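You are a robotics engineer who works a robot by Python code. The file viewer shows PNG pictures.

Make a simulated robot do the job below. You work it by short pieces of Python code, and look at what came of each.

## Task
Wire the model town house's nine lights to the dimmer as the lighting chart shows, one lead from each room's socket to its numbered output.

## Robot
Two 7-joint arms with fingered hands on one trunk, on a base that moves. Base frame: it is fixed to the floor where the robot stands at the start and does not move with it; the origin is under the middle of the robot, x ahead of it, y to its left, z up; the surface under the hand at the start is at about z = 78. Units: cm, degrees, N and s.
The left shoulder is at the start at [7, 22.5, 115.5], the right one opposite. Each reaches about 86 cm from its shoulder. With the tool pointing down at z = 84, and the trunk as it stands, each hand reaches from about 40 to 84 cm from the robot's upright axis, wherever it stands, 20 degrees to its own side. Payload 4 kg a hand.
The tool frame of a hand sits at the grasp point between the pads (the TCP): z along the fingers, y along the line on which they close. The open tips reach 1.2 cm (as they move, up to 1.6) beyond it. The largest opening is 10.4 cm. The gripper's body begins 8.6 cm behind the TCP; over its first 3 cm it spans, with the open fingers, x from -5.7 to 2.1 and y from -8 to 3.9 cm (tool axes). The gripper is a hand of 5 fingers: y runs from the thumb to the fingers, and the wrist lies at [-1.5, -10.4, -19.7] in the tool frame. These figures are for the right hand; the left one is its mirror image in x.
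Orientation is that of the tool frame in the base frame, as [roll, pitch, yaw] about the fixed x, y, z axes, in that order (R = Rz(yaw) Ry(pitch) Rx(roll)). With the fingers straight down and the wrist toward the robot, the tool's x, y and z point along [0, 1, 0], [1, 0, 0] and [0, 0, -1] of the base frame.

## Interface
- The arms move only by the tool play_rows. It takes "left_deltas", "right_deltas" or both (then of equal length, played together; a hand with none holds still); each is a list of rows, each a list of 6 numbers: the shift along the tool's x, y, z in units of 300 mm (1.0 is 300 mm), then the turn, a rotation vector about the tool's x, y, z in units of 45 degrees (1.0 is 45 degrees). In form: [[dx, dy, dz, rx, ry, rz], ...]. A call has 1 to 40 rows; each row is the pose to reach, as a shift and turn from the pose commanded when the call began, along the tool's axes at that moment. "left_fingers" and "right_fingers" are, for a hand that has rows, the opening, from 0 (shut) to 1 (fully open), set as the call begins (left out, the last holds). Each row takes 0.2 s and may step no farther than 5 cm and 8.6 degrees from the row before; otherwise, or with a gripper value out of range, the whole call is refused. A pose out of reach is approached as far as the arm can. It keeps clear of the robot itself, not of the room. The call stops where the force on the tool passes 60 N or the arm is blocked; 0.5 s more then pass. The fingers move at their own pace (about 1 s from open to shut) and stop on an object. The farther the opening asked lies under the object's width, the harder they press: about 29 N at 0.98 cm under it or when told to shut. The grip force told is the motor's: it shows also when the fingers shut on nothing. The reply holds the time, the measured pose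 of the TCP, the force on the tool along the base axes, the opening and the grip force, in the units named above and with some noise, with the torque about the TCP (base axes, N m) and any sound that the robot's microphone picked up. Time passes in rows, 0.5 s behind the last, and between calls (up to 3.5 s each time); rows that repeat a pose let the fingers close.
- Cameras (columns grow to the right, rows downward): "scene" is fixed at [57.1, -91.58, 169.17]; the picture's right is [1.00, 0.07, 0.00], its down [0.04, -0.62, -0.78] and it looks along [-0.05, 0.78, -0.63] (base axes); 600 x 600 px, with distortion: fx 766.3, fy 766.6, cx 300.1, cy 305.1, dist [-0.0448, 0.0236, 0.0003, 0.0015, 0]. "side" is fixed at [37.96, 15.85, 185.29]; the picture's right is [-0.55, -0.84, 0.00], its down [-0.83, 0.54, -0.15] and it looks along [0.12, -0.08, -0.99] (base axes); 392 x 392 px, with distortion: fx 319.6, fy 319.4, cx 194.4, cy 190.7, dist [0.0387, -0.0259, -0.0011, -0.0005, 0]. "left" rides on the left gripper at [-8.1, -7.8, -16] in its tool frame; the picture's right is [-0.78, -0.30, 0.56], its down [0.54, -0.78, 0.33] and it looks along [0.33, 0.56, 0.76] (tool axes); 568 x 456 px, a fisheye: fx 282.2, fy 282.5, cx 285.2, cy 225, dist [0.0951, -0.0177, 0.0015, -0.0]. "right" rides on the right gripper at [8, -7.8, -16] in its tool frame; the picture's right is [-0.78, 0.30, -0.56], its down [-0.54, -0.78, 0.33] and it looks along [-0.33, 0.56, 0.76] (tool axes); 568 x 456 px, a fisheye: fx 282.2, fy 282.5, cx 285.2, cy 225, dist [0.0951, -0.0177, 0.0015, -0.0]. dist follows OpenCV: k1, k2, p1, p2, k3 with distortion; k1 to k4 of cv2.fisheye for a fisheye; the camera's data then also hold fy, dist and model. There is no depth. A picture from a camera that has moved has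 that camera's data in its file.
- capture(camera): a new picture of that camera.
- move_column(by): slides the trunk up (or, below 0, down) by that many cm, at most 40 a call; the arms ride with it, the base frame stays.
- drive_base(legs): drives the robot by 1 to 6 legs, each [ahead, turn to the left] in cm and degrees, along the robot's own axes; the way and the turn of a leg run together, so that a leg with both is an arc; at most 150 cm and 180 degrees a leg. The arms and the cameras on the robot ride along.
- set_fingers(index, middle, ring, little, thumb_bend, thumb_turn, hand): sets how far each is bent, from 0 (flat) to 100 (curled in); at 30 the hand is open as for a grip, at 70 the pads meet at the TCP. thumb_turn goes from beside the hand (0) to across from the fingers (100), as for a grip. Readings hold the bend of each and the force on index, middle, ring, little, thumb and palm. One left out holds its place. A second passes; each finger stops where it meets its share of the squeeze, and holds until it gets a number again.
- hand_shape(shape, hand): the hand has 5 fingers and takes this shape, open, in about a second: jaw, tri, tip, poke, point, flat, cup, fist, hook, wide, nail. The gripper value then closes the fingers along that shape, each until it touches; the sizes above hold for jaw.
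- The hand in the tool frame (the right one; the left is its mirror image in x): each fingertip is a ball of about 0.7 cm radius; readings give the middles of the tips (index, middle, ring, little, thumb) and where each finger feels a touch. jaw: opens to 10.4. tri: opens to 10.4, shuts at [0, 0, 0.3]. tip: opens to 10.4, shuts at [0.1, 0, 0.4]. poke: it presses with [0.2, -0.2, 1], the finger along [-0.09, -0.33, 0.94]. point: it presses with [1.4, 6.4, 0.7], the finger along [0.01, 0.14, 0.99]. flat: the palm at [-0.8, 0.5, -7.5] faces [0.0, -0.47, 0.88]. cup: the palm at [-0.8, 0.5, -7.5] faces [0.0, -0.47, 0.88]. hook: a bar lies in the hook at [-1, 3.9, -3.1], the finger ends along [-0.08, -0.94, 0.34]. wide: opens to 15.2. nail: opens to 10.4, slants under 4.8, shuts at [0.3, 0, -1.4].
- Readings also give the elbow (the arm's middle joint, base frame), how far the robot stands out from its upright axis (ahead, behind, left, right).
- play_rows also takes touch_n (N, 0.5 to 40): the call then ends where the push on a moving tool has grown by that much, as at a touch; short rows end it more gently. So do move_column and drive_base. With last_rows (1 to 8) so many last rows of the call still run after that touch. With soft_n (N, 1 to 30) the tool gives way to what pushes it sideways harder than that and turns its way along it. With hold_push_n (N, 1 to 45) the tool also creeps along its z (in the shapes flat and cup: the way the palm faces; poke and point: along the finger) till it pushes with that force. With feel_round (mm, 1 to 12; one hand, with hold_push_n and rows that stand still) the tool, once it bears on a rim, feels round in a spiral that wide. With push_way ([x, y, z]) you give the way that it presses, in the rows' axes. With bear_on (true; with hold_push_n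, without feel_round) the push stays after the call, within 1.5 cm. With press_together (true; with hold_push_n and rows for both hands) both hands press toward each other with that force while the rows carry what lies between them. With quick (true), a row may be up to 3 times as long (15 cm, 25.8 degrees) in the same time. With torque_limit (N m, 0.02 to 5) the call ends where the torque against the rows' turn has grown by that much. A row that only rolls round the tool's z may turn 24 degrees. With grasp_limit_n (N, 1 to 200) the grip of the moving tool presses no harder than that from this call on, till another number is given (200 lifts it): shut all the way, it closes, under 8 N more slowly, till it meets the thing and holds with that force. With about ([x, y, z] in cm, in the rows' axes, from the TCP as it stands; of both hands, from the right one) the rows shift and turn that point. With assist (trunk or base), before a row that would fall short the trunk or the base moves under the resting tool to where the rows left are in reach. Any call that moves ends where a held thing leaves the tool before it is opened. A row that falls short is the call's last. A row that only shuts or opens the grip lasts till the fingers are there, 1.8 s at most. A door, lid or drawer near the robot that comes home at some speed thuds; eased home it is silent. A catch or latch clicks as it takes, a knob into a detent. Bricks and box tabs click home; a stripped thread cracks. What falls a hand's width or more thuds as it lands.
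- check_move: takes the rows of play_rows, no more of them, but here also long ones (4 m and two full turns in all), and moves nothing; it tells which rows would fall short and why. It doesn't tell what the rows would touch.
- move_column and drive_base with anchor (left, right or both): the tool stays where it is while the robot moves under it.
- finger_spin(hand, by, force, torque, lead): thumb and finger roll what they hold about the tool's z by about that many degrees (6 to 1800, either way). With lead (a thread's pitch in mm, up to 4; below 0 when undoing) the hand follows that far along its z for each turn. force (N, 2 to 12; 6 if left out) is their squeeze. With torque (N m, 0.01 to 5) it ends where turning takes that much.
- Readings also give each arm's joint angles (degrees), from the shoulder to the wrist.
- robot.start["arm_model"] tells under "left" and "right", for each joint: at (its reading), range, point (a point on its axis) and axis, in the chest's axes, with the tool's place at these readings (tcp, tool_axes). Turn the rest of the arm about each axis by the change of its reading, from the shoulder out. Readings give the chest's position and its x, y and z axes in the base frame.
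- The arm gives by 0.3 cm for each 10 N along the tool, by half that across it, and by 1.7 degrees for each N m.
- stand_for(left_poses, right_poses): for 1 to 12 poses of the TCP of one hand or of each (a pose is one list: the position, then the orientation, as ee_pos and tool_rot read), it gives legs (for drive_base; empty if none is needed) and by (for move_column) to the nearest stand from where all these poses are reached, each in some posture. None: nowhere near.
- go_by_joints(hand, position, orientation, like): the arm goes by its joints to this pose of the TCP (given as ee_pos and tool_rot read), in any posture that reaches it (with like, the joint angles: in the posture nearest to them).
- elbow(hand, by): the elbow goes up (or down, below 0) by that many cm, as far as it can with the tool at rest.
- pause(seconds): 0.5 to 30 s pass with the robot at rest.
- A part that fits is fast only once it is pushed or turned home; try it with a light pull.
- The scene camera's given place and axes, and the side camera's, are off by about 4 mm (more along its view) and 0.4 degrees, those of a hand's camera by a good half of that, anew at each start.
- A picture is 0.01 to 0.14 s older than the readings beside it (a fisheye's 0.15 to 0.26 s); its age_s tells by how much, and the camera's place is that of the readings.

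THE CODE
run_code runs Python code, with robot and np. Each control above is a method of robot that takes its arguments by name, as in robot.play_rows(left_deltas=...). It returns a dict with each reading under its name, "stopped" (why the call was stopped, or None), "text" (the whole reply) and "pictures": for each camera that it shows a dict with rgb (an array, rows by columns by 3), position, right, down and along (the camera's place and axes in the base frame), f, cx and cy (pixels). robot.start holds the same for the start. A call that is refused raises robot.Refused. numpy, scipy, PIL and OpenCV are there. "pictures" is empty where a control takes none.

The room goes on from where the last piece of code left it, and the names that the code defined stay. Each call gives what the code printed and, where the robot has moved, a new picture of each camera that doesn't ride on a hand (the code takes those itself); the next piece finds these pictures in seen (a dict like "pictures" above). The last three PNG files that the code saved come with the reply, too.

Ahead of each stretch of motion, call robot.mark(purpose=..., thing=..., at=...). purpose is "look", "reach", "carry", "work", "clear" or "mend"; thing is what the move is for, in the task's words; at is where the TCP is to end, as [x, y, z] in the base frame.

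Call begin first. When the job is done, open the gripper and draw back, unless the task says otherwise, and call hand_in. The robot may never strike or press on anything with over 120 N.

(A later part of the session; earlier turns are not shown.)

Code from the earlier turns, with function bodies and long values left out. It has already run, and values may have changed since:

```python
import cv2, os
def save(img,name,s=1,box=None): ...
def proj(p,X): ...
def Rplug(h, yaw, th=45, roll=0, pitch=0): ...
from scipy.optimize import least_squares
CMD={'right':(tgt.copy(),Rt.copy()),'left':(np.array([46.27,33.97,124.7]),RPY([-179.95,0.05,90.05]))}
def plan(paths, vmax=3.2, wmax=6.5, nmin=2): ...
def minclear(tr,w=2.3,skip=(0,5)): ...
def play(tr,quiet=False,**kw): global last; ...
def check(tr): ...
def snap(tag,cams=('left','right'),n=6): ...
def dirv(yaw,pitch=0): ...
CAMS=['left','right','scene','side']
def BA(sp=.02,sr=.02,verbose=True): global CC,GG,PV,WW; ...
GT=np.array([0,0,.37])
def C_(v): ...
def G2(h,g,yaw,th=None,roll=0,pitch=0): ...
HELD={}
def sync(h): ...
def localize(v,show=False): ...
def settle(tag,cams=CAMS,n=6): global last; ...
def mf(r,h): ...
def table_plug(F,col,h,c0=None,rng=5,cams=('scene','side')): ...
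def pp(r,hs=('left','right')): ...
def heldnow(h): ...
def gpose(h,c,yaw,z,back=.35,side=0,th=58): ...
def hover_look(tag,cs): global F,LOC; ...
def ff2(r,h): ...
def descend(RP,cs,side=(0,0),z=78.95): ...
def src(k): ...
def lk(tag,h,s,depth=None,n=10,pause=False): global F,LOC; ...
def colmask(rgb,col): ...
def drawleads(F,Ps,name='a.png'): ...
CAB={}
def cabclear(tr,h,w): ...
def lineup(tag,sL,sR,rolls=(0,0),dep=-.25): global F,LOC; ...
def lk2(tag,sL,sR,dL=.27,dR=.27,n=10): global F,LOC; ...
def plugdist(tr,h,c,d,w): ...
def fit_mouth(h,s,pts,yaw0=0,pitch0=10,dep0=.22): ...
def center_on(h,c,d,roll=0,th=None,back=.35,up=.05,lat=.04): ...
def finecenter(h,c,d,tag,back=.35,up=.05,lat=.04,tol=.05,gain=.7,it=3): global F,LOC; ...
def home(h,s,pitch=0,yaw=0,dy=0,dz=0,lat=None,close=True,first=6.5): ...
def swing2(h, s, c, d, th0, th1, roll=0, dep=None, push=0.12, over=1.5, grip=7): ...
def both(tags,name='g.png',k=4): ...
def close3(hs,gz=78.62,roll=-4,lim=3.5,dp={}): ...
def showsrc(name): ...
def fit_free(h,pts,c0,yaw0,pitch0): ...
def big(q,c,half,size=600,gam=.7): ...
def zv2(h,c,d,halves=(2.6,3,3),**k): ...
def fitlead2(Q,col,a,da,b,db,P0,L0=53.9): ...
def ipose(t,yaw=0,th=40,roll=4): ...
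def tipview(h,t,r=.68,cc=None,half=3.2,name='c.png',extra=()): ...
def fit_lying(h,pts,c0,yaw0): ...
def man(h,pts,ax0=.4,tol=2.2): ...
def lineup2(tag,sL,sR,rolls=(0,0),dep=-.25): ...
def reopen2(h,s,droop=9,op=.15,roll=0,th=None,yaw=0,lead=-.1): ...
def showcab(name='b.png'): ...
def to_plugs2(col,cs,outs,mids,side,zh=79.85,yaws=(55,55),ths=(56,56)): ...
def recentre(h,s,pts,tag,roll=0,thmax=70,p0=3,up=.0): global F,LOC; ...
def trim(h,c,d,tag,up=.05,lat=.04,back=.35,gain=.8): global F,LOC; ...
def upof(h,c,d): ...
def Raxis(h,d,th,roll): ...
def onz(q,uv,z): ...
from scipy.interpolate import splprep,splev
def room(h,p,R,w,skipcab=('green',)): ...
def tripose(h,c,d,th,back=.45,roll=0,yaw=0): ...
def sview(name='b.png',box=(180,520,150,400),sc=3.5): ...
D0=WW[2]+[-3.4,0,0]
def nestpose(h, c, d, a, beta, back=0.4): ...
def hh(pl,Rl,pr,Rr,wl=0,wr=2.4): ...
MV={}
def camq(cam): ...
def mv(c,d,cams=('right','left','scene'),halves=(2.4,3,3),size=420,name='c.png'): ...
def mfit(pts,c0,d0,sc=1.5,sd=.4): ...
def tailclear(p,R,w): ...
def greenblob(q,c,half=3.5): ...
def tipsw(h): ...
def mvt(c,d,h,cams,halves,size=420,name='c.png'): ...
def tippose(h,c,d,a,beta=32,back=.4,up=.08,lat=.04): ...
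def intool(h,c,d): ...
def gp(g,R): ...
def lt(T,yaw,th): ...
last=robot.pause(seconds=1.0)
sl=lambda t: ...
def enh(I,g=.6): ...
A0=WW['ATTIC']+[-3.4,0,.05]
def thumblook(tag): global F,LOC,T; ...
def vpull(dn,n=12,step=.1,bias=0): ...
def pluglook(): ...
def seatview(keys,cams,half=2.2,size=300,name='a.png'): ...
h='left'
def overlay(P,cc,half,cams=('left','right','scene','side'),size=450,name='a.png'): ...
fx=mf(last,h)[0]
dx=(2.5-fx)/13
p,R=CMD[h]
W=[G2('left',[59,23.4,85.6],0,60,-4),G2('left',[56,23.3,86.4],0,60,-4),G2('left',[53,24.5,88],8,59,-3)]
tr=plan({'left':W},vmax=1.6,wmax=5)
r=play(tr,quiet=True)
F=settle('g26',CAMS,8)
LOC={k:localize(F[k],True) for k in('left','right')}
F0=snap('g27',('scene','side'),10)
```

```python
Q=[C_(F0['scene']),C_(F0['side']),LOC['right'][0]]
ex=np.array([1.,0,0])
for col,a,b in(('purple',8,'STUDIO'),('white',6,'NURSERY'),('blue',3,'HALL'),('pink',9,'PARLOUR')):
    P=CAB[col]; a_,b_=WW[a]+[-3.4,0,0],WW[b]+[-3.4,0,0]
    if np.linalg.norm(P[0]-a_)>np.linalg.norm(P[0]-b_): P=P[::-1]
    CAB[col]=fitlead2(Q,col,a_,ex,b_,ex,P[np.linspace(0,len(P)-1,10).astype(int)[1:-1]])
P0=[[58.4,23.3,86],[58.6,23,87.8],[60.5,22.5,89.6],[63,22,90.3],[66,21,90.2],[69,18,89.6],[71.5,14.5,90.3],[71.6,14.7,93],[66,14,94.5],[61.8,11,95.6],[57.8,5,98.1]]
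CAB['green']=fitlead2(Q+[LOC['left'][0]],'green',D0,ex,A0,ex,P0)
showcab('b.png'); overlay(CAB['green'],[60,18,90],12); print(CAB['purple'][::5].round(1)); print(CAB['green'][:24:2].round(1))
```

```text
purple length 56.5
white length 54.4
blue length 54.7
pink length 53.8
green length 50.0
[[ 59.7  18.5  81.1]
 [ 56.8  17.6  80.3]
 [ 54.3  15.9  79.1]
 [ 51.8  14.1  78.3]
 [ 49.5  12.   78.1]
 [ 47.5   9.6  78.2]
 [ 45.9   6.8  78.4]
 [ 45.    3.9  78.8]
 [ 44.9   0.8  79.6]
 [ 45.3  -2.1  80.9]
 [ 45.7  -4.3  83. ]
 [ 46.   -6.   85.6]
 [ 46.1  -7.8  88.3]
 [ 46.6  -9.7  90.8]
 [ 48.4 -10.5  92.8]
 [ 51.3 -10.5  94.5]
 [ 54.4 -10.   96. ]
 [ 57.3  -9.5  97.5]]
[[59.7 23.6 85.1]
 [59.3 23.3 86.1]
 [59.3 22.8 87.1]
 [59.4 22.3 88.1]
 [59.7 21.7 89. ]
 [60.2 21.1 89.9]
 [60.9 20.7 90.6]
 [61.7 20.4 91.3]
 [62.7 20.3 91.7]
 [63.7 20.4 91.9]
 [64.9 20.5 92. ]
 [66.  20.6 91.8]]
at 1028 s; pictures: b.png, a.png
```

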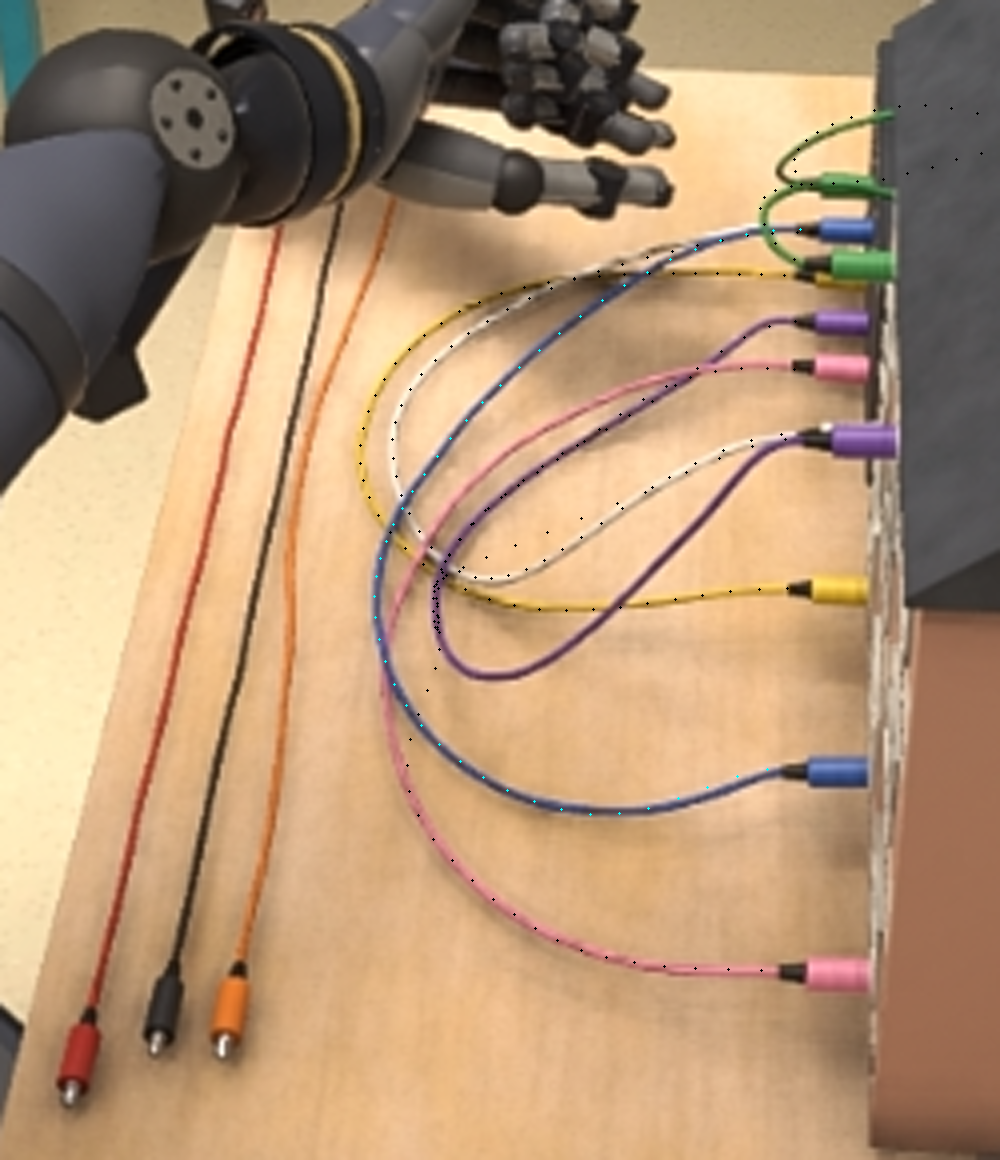

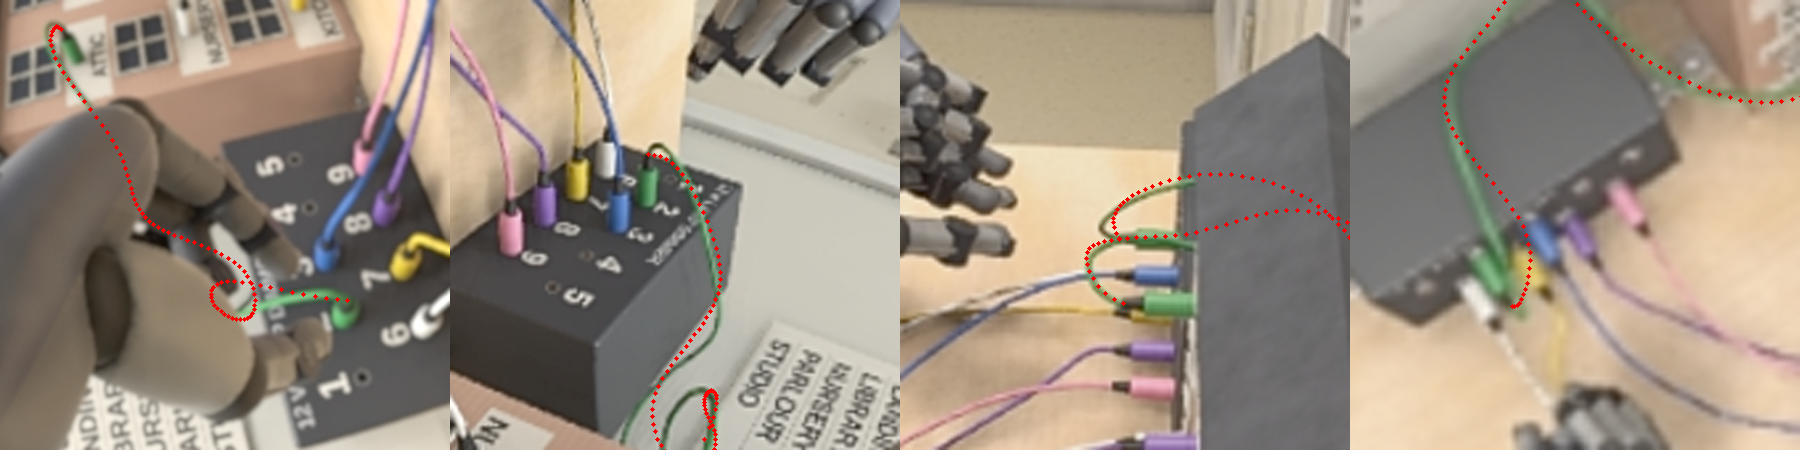

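```python
from scipy.ndimage import gaussian_filter, map_coordinates
def raypts(q,uv,ds):
    # points along the pixel's ray
    f=lambda x: proj(q,np.array(q['position'])+100*(np.array(q['along'])+x[0]*np.array(q['right'])+x[1]*np.array(q['down'])))-uv
    x=least_squares(f,[0,0]).x; v=np.array(q['along'])+x[0]*np.array(q['right'])+x[1]*np.array(q['down']); v/=np.linalg.norm(v)
    return np.array(q['position'])+v*np.array(ds)[:,None]
qs=C_(F0['scene']); Ms=[(q,gaussian_filter(colmask(q['rgb'],'purple'),1.2)) for q in Q[1:]]
for px in [(760,457),(720,500),(660,570),(580,645),(500,677),(455,660),(437,610),(445,560),(490,503),(600,428),(700,372)]:
    uv=np.array(px)/4-.5+[150,230]; P=raypts(qs,uv,np.arange(95,150,.1)); P=P[(P[:,2]>78)&(P[:,2]<99)]
    sc=[map_coordinates(g,proj(q,P)[:,::-1].T,order=1) for q,g in Ms]
    print(px,[(P[s.argmax()].round(1).tolist(),round(s.max(),2)) for s in sc+[sc[0]+sc[1]]])
```

```text
(760, 457) [([58.2, -6.1, 94.4], np.float64(0.9)), ([58.1, -9.5, 97.3], np.float64(0.33)), ([58.1, -9.5, 97.3], np.float64(1.0))]
(720, 500) [([56.8, -13.6, 98.8], np.float64(0.54)), ([56.7, 2.0, 84.8], np.float64(0.14)), ([56.8, -9.6, 95.3], np.float64(0.64))]
(660, 570) [([54.9, -14.4, 96.2], np.float64(0.25)), ([54.7, -9.4, 91.5], np.float64(0.15)), ([54.5, -5.0, 87.4], np.float64(0.28))]
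(580, 645) [([51.1, -0.4, 78.5], np.float64(0.27)), ([51.7, -9.0, 87.0], np.float64(0.54)), ([51.7, -9.0, 87.0], np.float64(0.65))]
(500, 677) [([48.4, -6.8, 82.9], np.float64(0.23)), ([50.1, -22.6, 99.0], np.float64(0.0)), ([48.4, -6.8, 82.9], np.float64(0.23))]
(455, 660) [([46.2, -3.3, 80.2], np.float64(0.33)), ([48.6, -21.9, 99.0], np.float64(0.0)), ([46.2, -3.3, 80.2], np.float64(0.33))]
(437, 610) [([45.2, -0.3, 80.1], np.float64(0.45)), ([45.1, 0.2, 79.5], np.float64(0.69)), ([45.1, 0.2, 79.5], np.float64(1.09))]
(445, 560) [([45.2, 2.6, 80.1], np.float64(0.35)), ([45.0, 3.8, 79.0], np.float64(0.78)), ([45.0, 3.8, 79.0], np.float64(1.0))]
(490, 503) [([47.2, 1.9, 84.1], np.float64(0.18)), ([46.6, 8.0, 78.6], np.float64(0.71)), ([46.6, 8.0, 78.6], np.float64(0.85))]
(600, 428) [([51.0, 13.5, 78.5], np.float64(0.61)), ([51.1, 13.0, 78.9], np.float64(0.52)), ([51.0, 13.3, 78.7], np.float64(1.08))]
(700, 372) [([55.8, -5.6, 97.8], np.float64(0.28)), ([55.4, 16.3, 79.7], np.float64(0.39)), ([55.4, 16.5, 79.5], np.float64(0.61))]
at 1028 s; pictures: none, as the robot has not moved
```

```python
def spl(P,n=90):
    P=np.array(P,float); tck,u=splprep(P.T,s=0,k=3); return np.array(splev(np.linspace(0,1,n),tck)).T
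CAB['purple']=spl([WW[8]+[-3.4,0,0],[55.4,16.5,79.5],[51,13.3,78.6],[46.6,8,78.5],[45,3.8,79],[45.1,.2,79.5],[46.2,-3.3,80.4],[48.4,-6.8,82.9],[51.7,-9,87],[54.7,-9.4,91.5],[56.8,-9.6,95.3],[58.1,-9.5,97.3],WW['STUDIO']+[-3.4,0,0]])
CAB['green']=spl([D0,[58.6,23.4,86],[58.7,23.1,87.8],[60.5,22.8,89.6],[63,22.3,90.7],[66,21,90.6],[69,18,89.6],[71.5,14.5,90.3],[71.6,14.7,93],[66,14,94],[61.8,11,95.2],[57.8,5,97.8],A0])
sync('left'); sync('right')
CS={'left':([39.68,38.1],90),'right':([39.62,-20.38],-90)}; SIDE=(.33,.33)
W={}
gL=gpose('left',*CS['left'],79.85,side=SIDE[0]); gR=gpose('right',*CS['right'],79.85,side=SIDE[1])
W['left']=[(np.array([50,28,88.5]),Rplug('left',25,58)),(np.array([45.5,33,87]),Rplug('left',58,57)),(gL[0]+[0,0,2.6],gL[1]),gL]
W['right']=[(np.array([49.5,-11,104]),Rplug('right',-18,60)),(np.array([44,-19,94]),Rplug('right',-60,56)),(gR[0]+[0,0,2.6],gR[1]),gR]
tr=plan(W,vmax=2.8,wmax=6.5)
for k in tr: tr[k]+=[tr[k][-1]]
c_=check(tr); print(len(tr['left']),c_,minclear(tr,1.7),[cabclear(tr,k,1.7) for k in tr])
def camclear(tr,h):
    out={}
    for i,(p,R) in enumerate(tr[h]):
        s=1 if h=='right' else -1
        for nm,pt_,rr in(('cam',[8*s,-7.8,-16],2.6),('arm',[4*s,-8.5,-16],1.2),('wrist',[-1.5*s,-10.4,-19.7],4.5)):
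            c=p+R@pt_
            for col,C in CAB.items():
                d=np.linalg.norm(C-c,axis=1).min()-rr
                if d<1.5 and ((nm,col) not in out or d<out[nm,col][0]): out[nm,col]=(round(float(d),1),i)
    return out
print([camclear(tr,k) for k in tr])
```

```text
23 every row is in reach {'left': {'table': (1.54, 1, 21)}, 'right': {'table': (1.54, 1, 21)}} [{}, {}]
[{}, {}]
at 1028 s; pictures: scene, side
```

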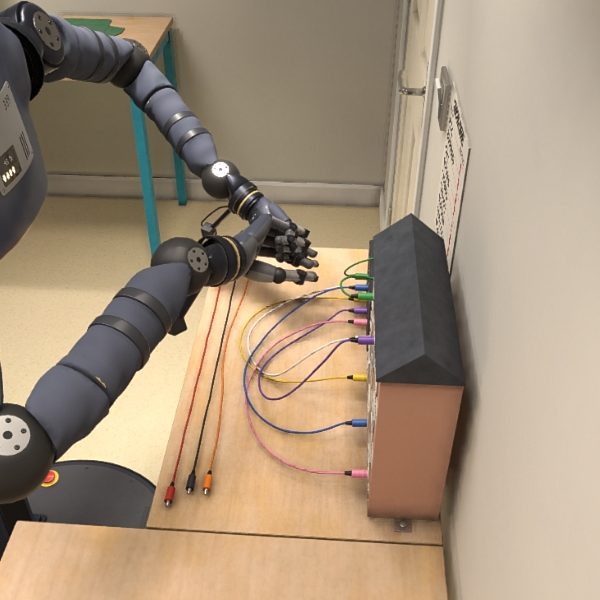

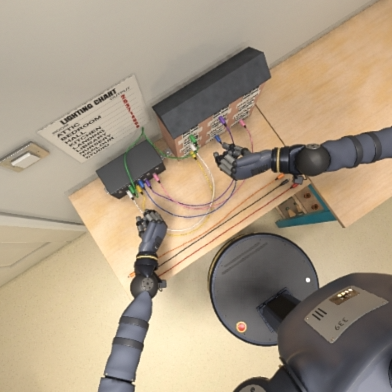

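```python
robot.mark(purpose='reach',thing='orange lead, both plugs (output 1 and landing)',at=list(gR[0]))
r=play(tr,quiet=True,left_fingers=.165,right_fingers=.165,grasp_limit_n=3.5); pp(r); print([np.round(r[k+'_joint angles']) for k in tr])
RP=hover_look('o1',CS)
for col,cl,cr in(('orange',(39.7,38.1),(39.6,-20.5)),('black',(37.15,38.1),(37.15,-20.4))):
    table_plug(F,col,'left',[*cl,78.57],3); table_plug(F,col,'right',[*cr,78.57],3)
```

```text
left pos [40.07, 37.46, 80.02] w 1.91 g 0.0 ff 0.0 0.0 ang None tips [-0.03, 1.5, 0.44] [0.03, -1.59, 0.25] F [-0.1, 0.1, 0.4] None
right pos [40.03, -19.65, 79.88] w 1.66 g 0.1 ff 0.0 0.0 ang None tips [0.07, 1.54, 0.38] [0.04, -1.7, 0.27] F [-0.2, -0.5, 0.3] None
[array([ 18.,  47., -71., 105., -25., -96.,  49.]), array([  4.,  12., -52.,  95., -54., -98.,  27.])]
  inhand left ax,lat,up,yaw,pitch [ 0.04  0.05 -0.05  2.51 -0.6 ] sd [0.03 0.01 0.01 0.34 0.25]
   left plug [39.73 38.14 78.52] 87.5 tool [40.16 37.36 79.95] cmd [40.09 37.44 79.85] meas [40.08, 37.46, 80.03]
  inhand right ax,lat,up,yaw,pitch [ 0.04  0.05 -0.02  1.18 -0.72] sd [0.03 0.01 0.01 0.33 0.23]
   right plug [ 39.67 -20.42  78.55] -88.8 tool [ 40.   -19.66  79.86] cmd [ 40.03 -19.72  79.85] meas [40.02, -19.66, 79.87]
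   orange left scene [39.68 36.14 78.57] 90.0 0.45
   orange left side [39.68 38.37 78.57] 106.0 0.32
   orange right scene [ 39.62 -20.32  78.57] -90.0 0.17
   orange right side [ 39.59 -21.37  78.57] -108.0 0.45
   black left scene [37.34 36.55 78.57] 88.0 0.55
   black left side [36.84 40.64 78.57] 102.0 0.41
   black right scene [ 37.14 -20.74  78.57] -102.0 0.59
   black right side [ 37.27 -23.66  78.57] -90.0 0.28
at 1033 s; pictures: scene, side, a.png, g.png
```

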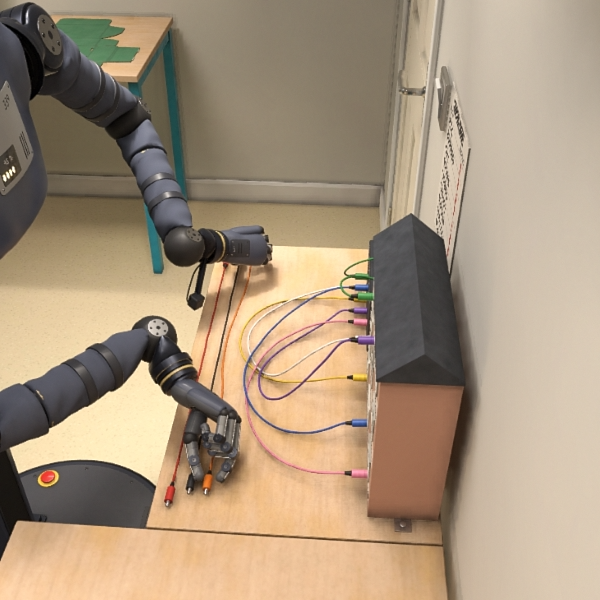

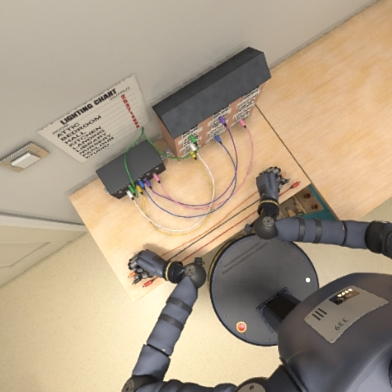

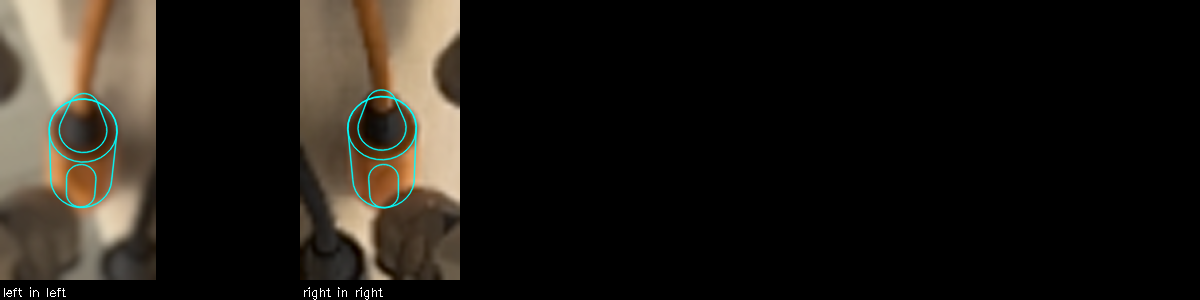

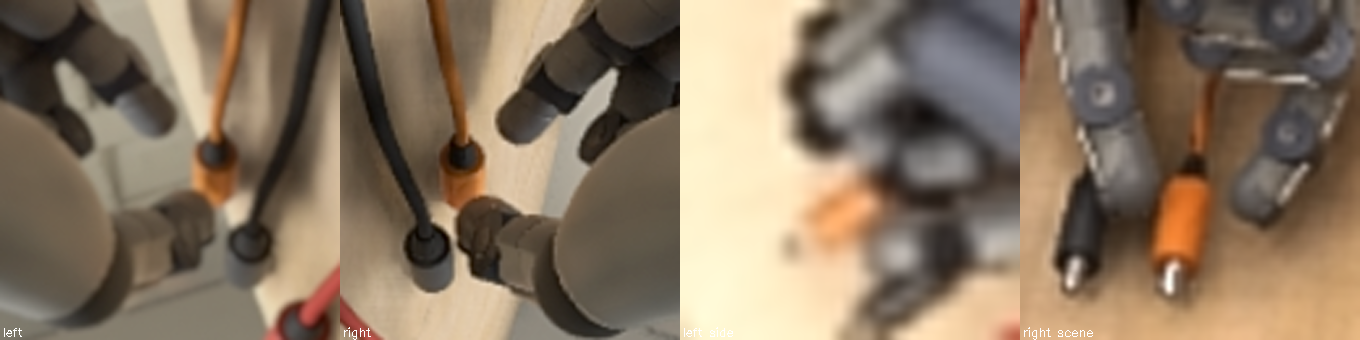

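```python
showsrc('fit_lying'); showsrc('camq')
BL={'left':np.array([37.17,38.12,78.57]),'right':np.array([37.17,-20.42,78.57])}
import PIL.Image
mv(BL['left'],dirv(90),('left','side','right'),(2,3,3),420,'a.png'); MVL=dict(MV)
mv(BL['right'],dirv(-90),('right','scene','side'),(2,3,3),420,'b.png')
```

```text
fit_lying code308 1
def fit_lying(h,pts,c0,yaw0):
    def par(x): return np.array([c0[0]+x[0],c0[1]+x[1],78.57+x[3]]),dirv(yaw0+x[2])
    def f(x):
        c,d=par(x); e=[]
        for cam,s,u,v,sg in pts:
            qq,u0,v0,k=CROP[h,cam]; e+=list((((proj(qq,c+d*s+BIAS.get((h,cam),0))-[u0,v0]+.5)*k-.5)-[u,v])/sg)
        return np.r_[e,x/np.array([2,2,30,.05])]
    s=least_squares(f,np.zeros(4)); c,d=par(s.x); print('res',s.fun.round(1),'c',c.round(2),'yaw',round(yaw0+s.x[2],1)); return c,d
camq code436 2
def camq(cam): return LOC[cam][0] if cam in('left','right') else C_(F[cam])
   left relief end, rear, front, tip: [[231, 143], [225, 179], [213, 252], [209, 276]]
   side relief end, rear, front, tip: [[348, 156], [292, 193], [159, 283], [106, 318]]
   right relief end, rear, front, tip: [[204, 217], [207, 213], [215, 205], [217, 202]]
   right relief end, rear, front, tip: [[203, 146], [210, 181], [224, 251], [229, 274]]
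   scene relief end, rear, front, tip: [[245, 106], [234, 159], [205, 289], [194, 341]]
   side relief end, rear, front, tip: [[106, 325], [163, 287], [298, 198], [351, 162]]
at 1033 s; pictures: a.png, b.png
```

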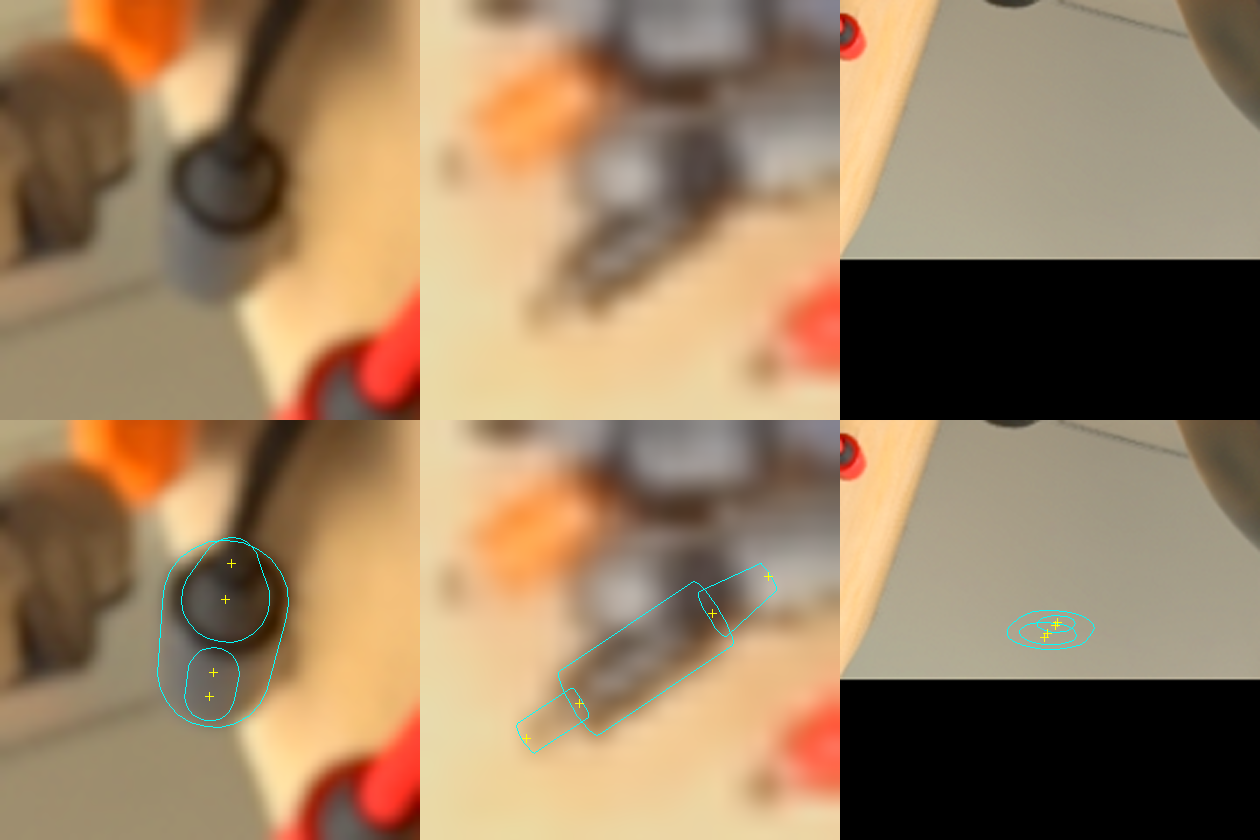

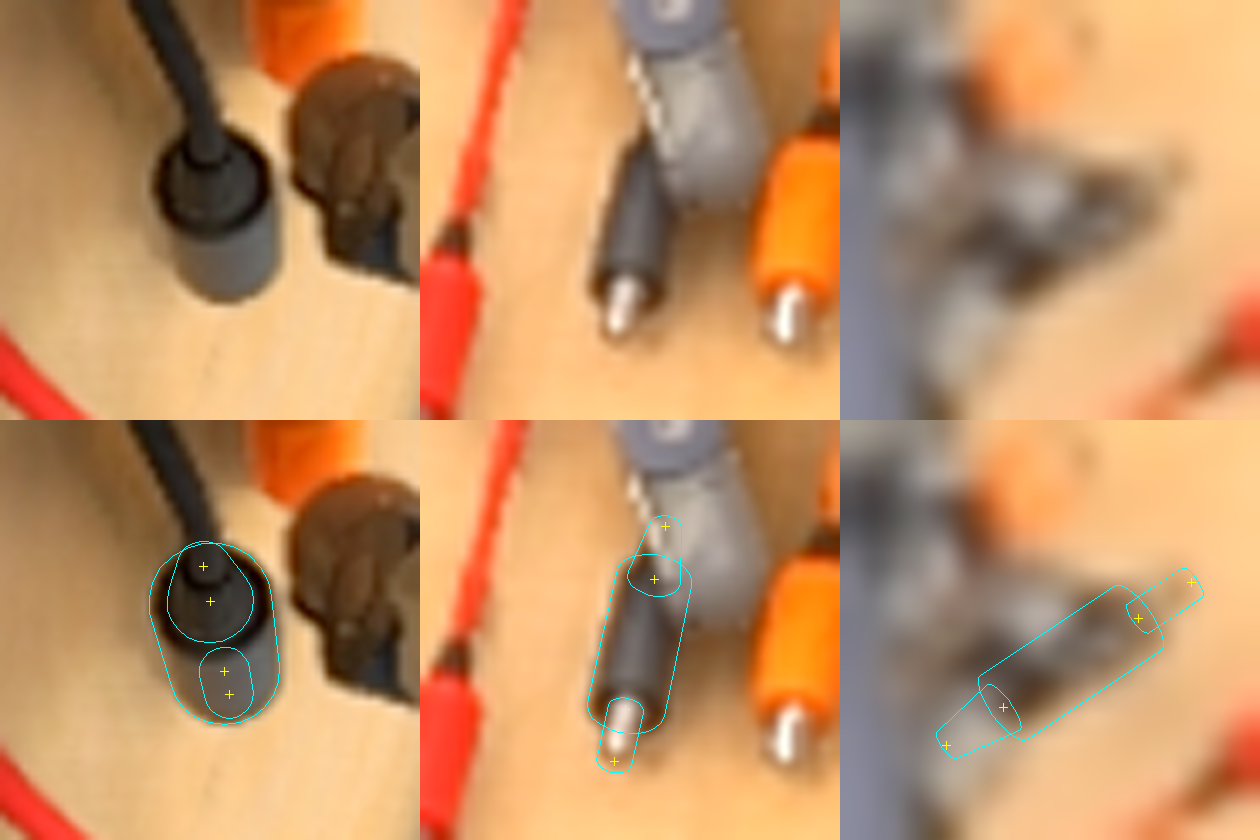

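```python
BL={'left':np.array([37.16,38.05,78.57]),'right':np.array([37.16,-20.36,78.57])}
r=descend(RP,CS,SIDE)
F=snap('o2',('left','right'),5); LOC={k:localize(F[k]) for k in('left','right')}
for k in LOC: print(k,(LOC[k][1]+LOC[k][2]@GT).round(2))
save(np.hstack([big(LOC[k][0],RP[k][0],3,500) for k in LOC]),'a.png')
```

```text
left down [40.06, 37.41, 79.02] ff (0.2, 0.0) F [0.0, -0.2, 0.1] ang None
right down [40.21, -19.88, 78.97] ff (0.0, 0.0) F [0.3, 0.4, 0.2] ang None
left [40.13 37.8  78.73]
right [ 40.15 -20.21  78.84]
at 1034 s; pictures: scene, side, a.png
```

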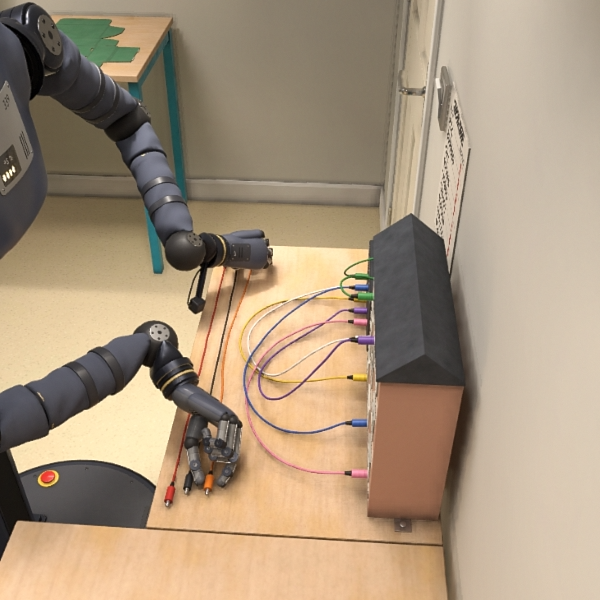

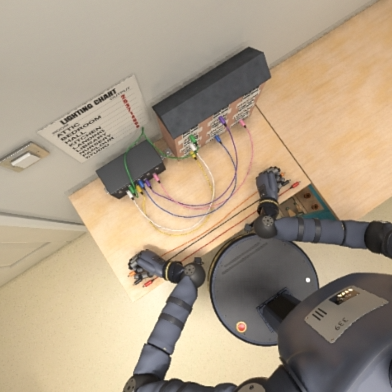

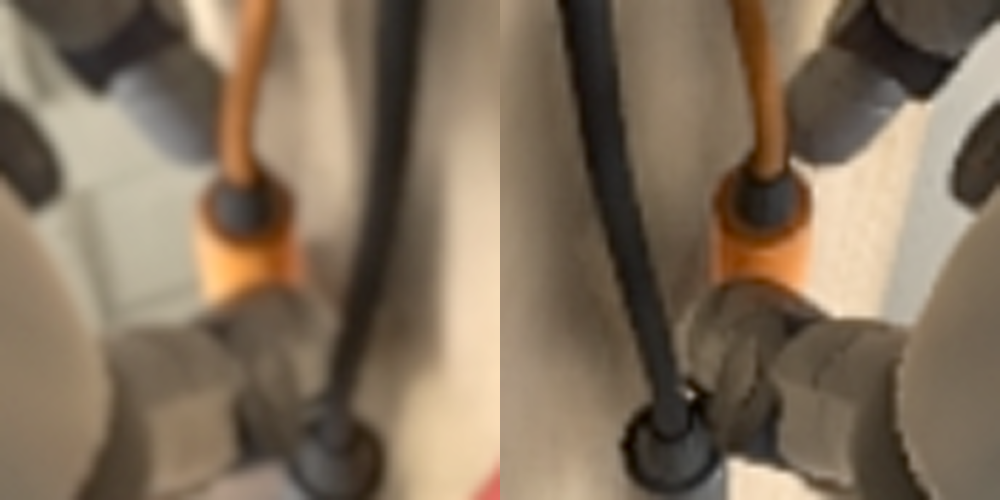

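```python
r=close3(('left','right'))
F=snap('o3',('left','right','scene'),6); LOC={k:localize(F[k]) for k in('left','right')}
for k in LOC: print(k,(LOC[k][1]+LOC[k][2]@GT).round(2))
save(np.hstack([big(LOC[k][0],RP[k][0],3,500) for k in LOC]+[big(C_(F['scene']),RP['right'][0],4,500)]),'a.png')
```

```text
left pos [40.07, 37.43, 78.98] w 1.01 g 3.7 ff 2.2 3.2 ang [10, 43] tips [-0.09, 1.08, 0.33] [0.1, -1.19, 0.35] F [-0.33, 0.06, 1.75] None
right pos [40.01, -19.86, 78.81] w 0.65 g 3.4 ff 6.4 4.6 ang [40, 40] tips [0.13, 1.06, 0.39] [-0.2, -1.12, 0.33] F [-0.06, 0.2, 3.43] None
left [40.21 37.85 78.67]
right [ 40.05 -20.17  78.67]
at 1036 s; pictures: scene, side, a.png
```

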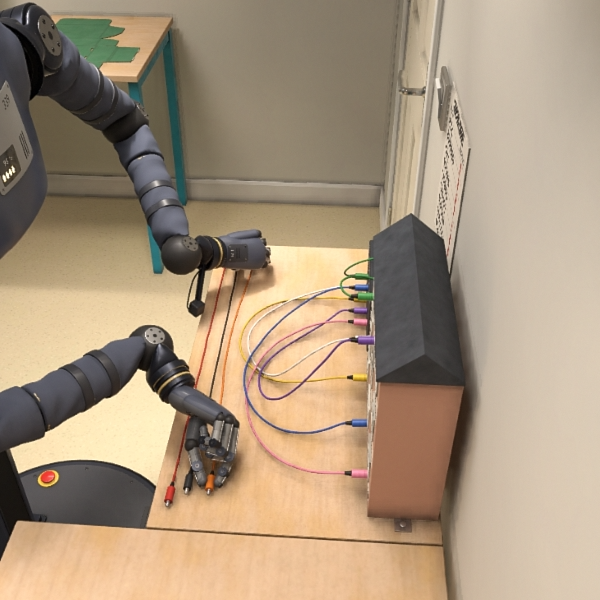

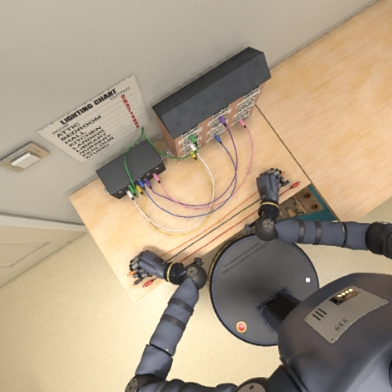

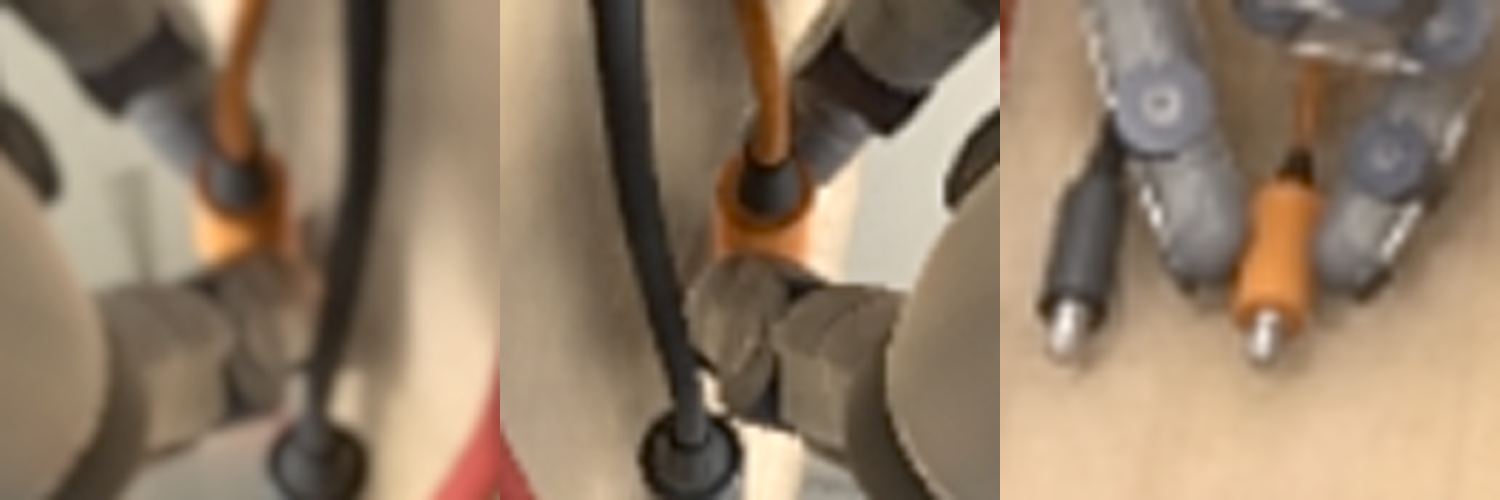

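```python
def mv2(items,size=400,name='a.png'):
    # items: (key,cam,c,d,half)
    top=[];bot=[]
    for key,cam,c,d,half in items:
        mv(c,d,(cam,),(half,),size,'t.png'); im=np.array(PIL.Image.open('t.png').convert('RGB')); top.append(im); MV[key]=MV[cam]
    save(np.hstack(top),name)
cO={'left':np.array([40.15,38.15,78.57]),'right':np.array([40.05,-20.45,78.57])}
mv2([('Lo','left',cO['left'],dirv(90),1.6),('Lb','left',BL['left'],dirv(90),2),('Ro','right',cO['right'],dirv(-90),1.6),('Rb','right',BL['right'],dirv(-90),2),('Rs','scene',(BL['right']+cO['right'])/2,dirv(-90),3)],380)
```

```text
left relief end, rear, front, tip: [[182, 87], [188, 141], [201, 253], [206, 292]]
   left relief end, rear, front, tip: [[194, 134], [196, 164], [198, 224], [199, 245]]
   right relief end, rear, front, tip: [[205, 86], [201, 140], [193, 252], [190, 289]]
   right relief end, rear, front, tip: [[194, 134], [195, 164], [196, 223], [197, 243]]
   scene relief end, rear, front, tip: [[218, 91], [208, 139], [183, 256], [174, 304]]
at 1036 s; pictures: t.png, a.png
```

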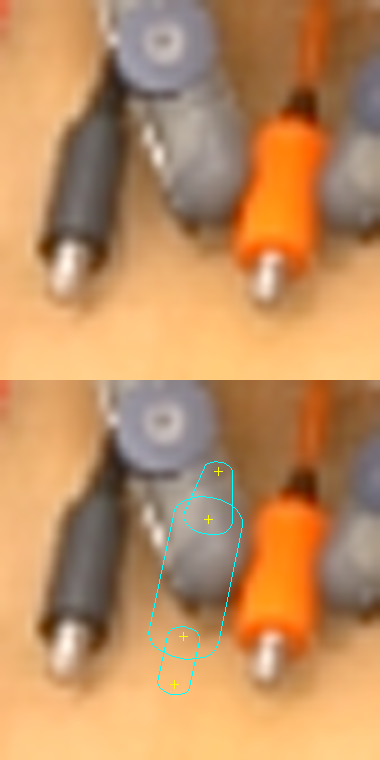

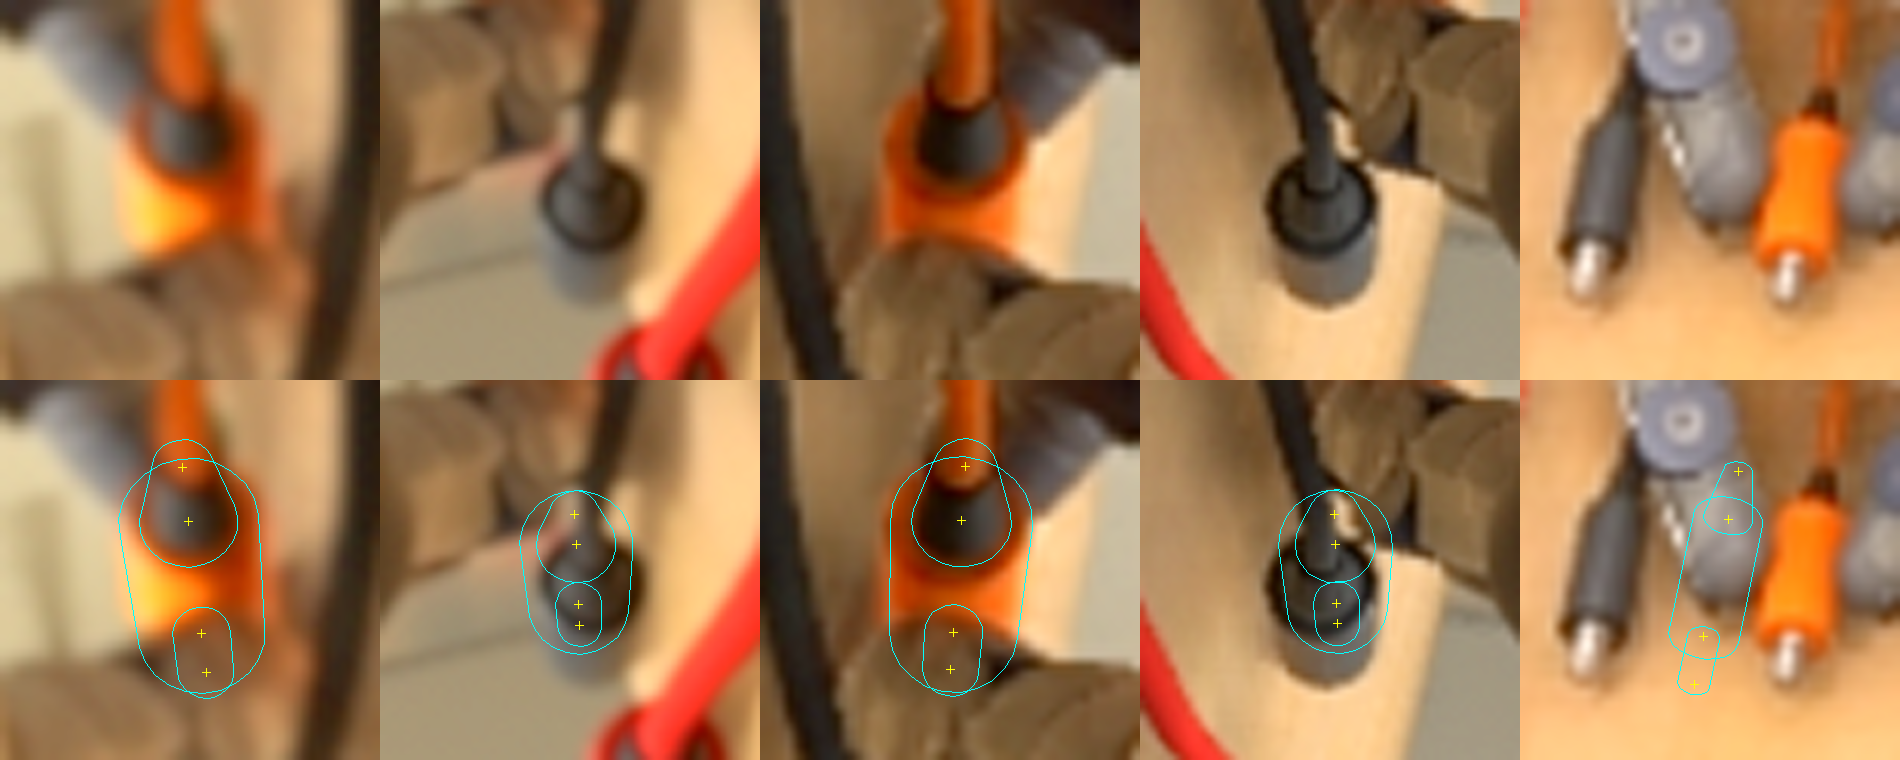

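```python
def lyfit(pts,c0,yaw0,sz=.04,sy=.3):
    def par(x): return np.array([c0[0]+x[0],c0[1]+x[1],78.57+x[3]]),dirv(yaw0+x[2])
    def f(x):
        c,d=par(x); e=[]
        for cam,s,u,v,sg in pts:
            qq,u0,v0,k=MV[cam]; e+=list((((proj(qq,c+d*s)-[u0,v0]+.5)*k-.5)-[u,v])/sg)
        return np.r_[e,x/np.array([2,sy,20,sz])]
    s=least_squares(f,np.zeros(4)); c,d=par(s.x); print('res',s.fun.round(1),'c',c.round(2),'yaw',round(yaw0+s.x[2],1)); return c,d
bL,dbL=lyfit([('Lb',-2.2,213,178,4),('Lb',-1.2,212,205,2),('Lb',1.2,210,256,4)],BL['left'],90,.1,.15)
bR,dbR=lyfit([('Rb',-2.2,180,176,4),('Rb',-1.2,181,203,2),('Rb',1.2,186,259,4),('Rs',-1.2,100,135,8),('Rs',1.2,73,247,5),('Rs',2.15,64,292,5)],BL['right'],-90,.1,.15)
oL,doL=lyfit([('Lo',-2.2,185,88,4),('Lo',-1.2,190,134,3)],cO['left'],90,.1,.1); intool('left',oL,doL)
oR,doR=lyfit([('Ro',-2.2,206,88,4),('Ro',-1.2,197,143,3),('Rs',-1.2,293,140,8),('Rs',1.2,274,252,5),('Rs',2.15,265,296,5)],cO['right'],-90,.1,.15); intool('right',oR,doR)
```

```text
res [-0.3  0.3 -0.1 -0.1  0.3  0.  -0.2 -0.1 -0.1 -0.5] c [36.74 38.04 78.52] yaw 88.6
res [-0.1  0.1  0.2 -0.1 -0.2 -0.7 -0.6 -0.7 -0.4  0.  -0.6  0.5 -0.2  0.2  0.  -0.2] c [ 36.74 -20.34  78.55] yaw -89.3
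res [ 0.1 -0.1 -0.2  0.1  0.1 -0.  -0.2 -0.2] c [40.3  38.15 78.55] yaw 85.8
   in tool: across 0.05 up -0.13 pinch behind middle 0.31  angle to fingers 31.6  yaw 4.1
res [-0.8  0.5  0.9 -0.6 -0.3 -0.5 -0.5  0.3 -0.2  1.1 -0.   1.3  0.1  0.1] c [ 39.98 -20.25  78.58] yaw -88.4
   in tool: across -0.07 up -0.09 pinch behind middle 0.08  angle to fingers 31.9  yaw 1.6
at 1036 s; pictures: none, as the robot has not moved
```

```python
robot.mark(purpose='carry',thing='orange lead, both plugs',at=list(CMD['right'][0]+[-3.2,0,1.8]))
tr={}
for k,o,b in(('left',oL,bL),('right',oR,bR)):
    p,R=CMD[k]; dx=b[0]-o[0]; dy=(b[1]-o[1])*1.0-(.15 if k=='left' else -.15)
    tr[k]=[(p+np.array([dx*a,dy*a,z]),R) for a,z in((0,.35),(.05,1.0),(.25,1.6),(.6,1.85),(.9,1.8),(1,1.75),(1,1.75))]
r=play(tr,quiet=True,grasp_limit_n=3.5); pp(r)
for k,o,d in(('left',oL,doL),('right',oR,doR)): q,pt,Rt=LOC[k]; HELD[k]=(Rt.T@(o-pt),Rt.T@d)
def anvil_look(tag,pause=False):
    global F,LOC
    F=settle(tag,CAMS,6) if pause else snap(tag,CAMS,6); LOC={k:localize(F[k]) for k in('left','right')}
    for k in LOC: print(k,'G',(LOC[k][1]+LOC[k][2]@GT).round(2),'plug',heldnow(k)[0].round(2),'tips',last[k+'_fingertips'][0],last[k+'_fingertips'][4])
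    mv2([('Lo','left',*heldnow('left'),1.9),('Ls','side',*heldnow('left'),3),('Ro','right',*heldnow('right'),1.9),('Rs','scene',*heldnow('right'),3)],420); os.remove('t.png')
import os
anvil_look('o4')
```

```text
left pos [36.84, 37.13, 80.71] w 1.01 g 3.4 ff 2.4 2.1 ang [16, 15] tips [-0.09, 1.08, 0.33] [0.04, -1.2, 0.29] F [-1.0, -0.1, -0.4] None
right pos [36.8, -19.88, 80.58] w 0.55 g 3.5 ff 4.0 4.1 ang [16, 20] tips [0.01, 0.93, 0.4] [-0.21, -1.17, 0.31] F [-0.8, -0.5, 0.3] None
left G [36.84 37.52 80.4 ] plug [36.92 37.82 80.28] tips [-0.09, 1.08, 0.33] [0.04, -1.2, 0.29]
right G [ 36.81 -20.09  80.42] plug [ 36.75 -20.17  80.32] tips [0.01, 0.93, 0.4] [-0.21, -1.17, 0.31]
   left relief end, rear, front, tip: [[206, 129], [210, 173], [217, 262], [220, 293]]
   side relief end, rear, front, tip: [[360, 160], [302, 194], [161, 274], [104, 306]]
   right relief end, rear, front, tip: [[221, 119], [219, 166], [213, 261], [211, 294]]
   scene relief end, rear, front, tip: [[246, 104], [236, 157], [211, 287], [202, 339]]
at 1038 s; pictures: scene, side, a.png
```

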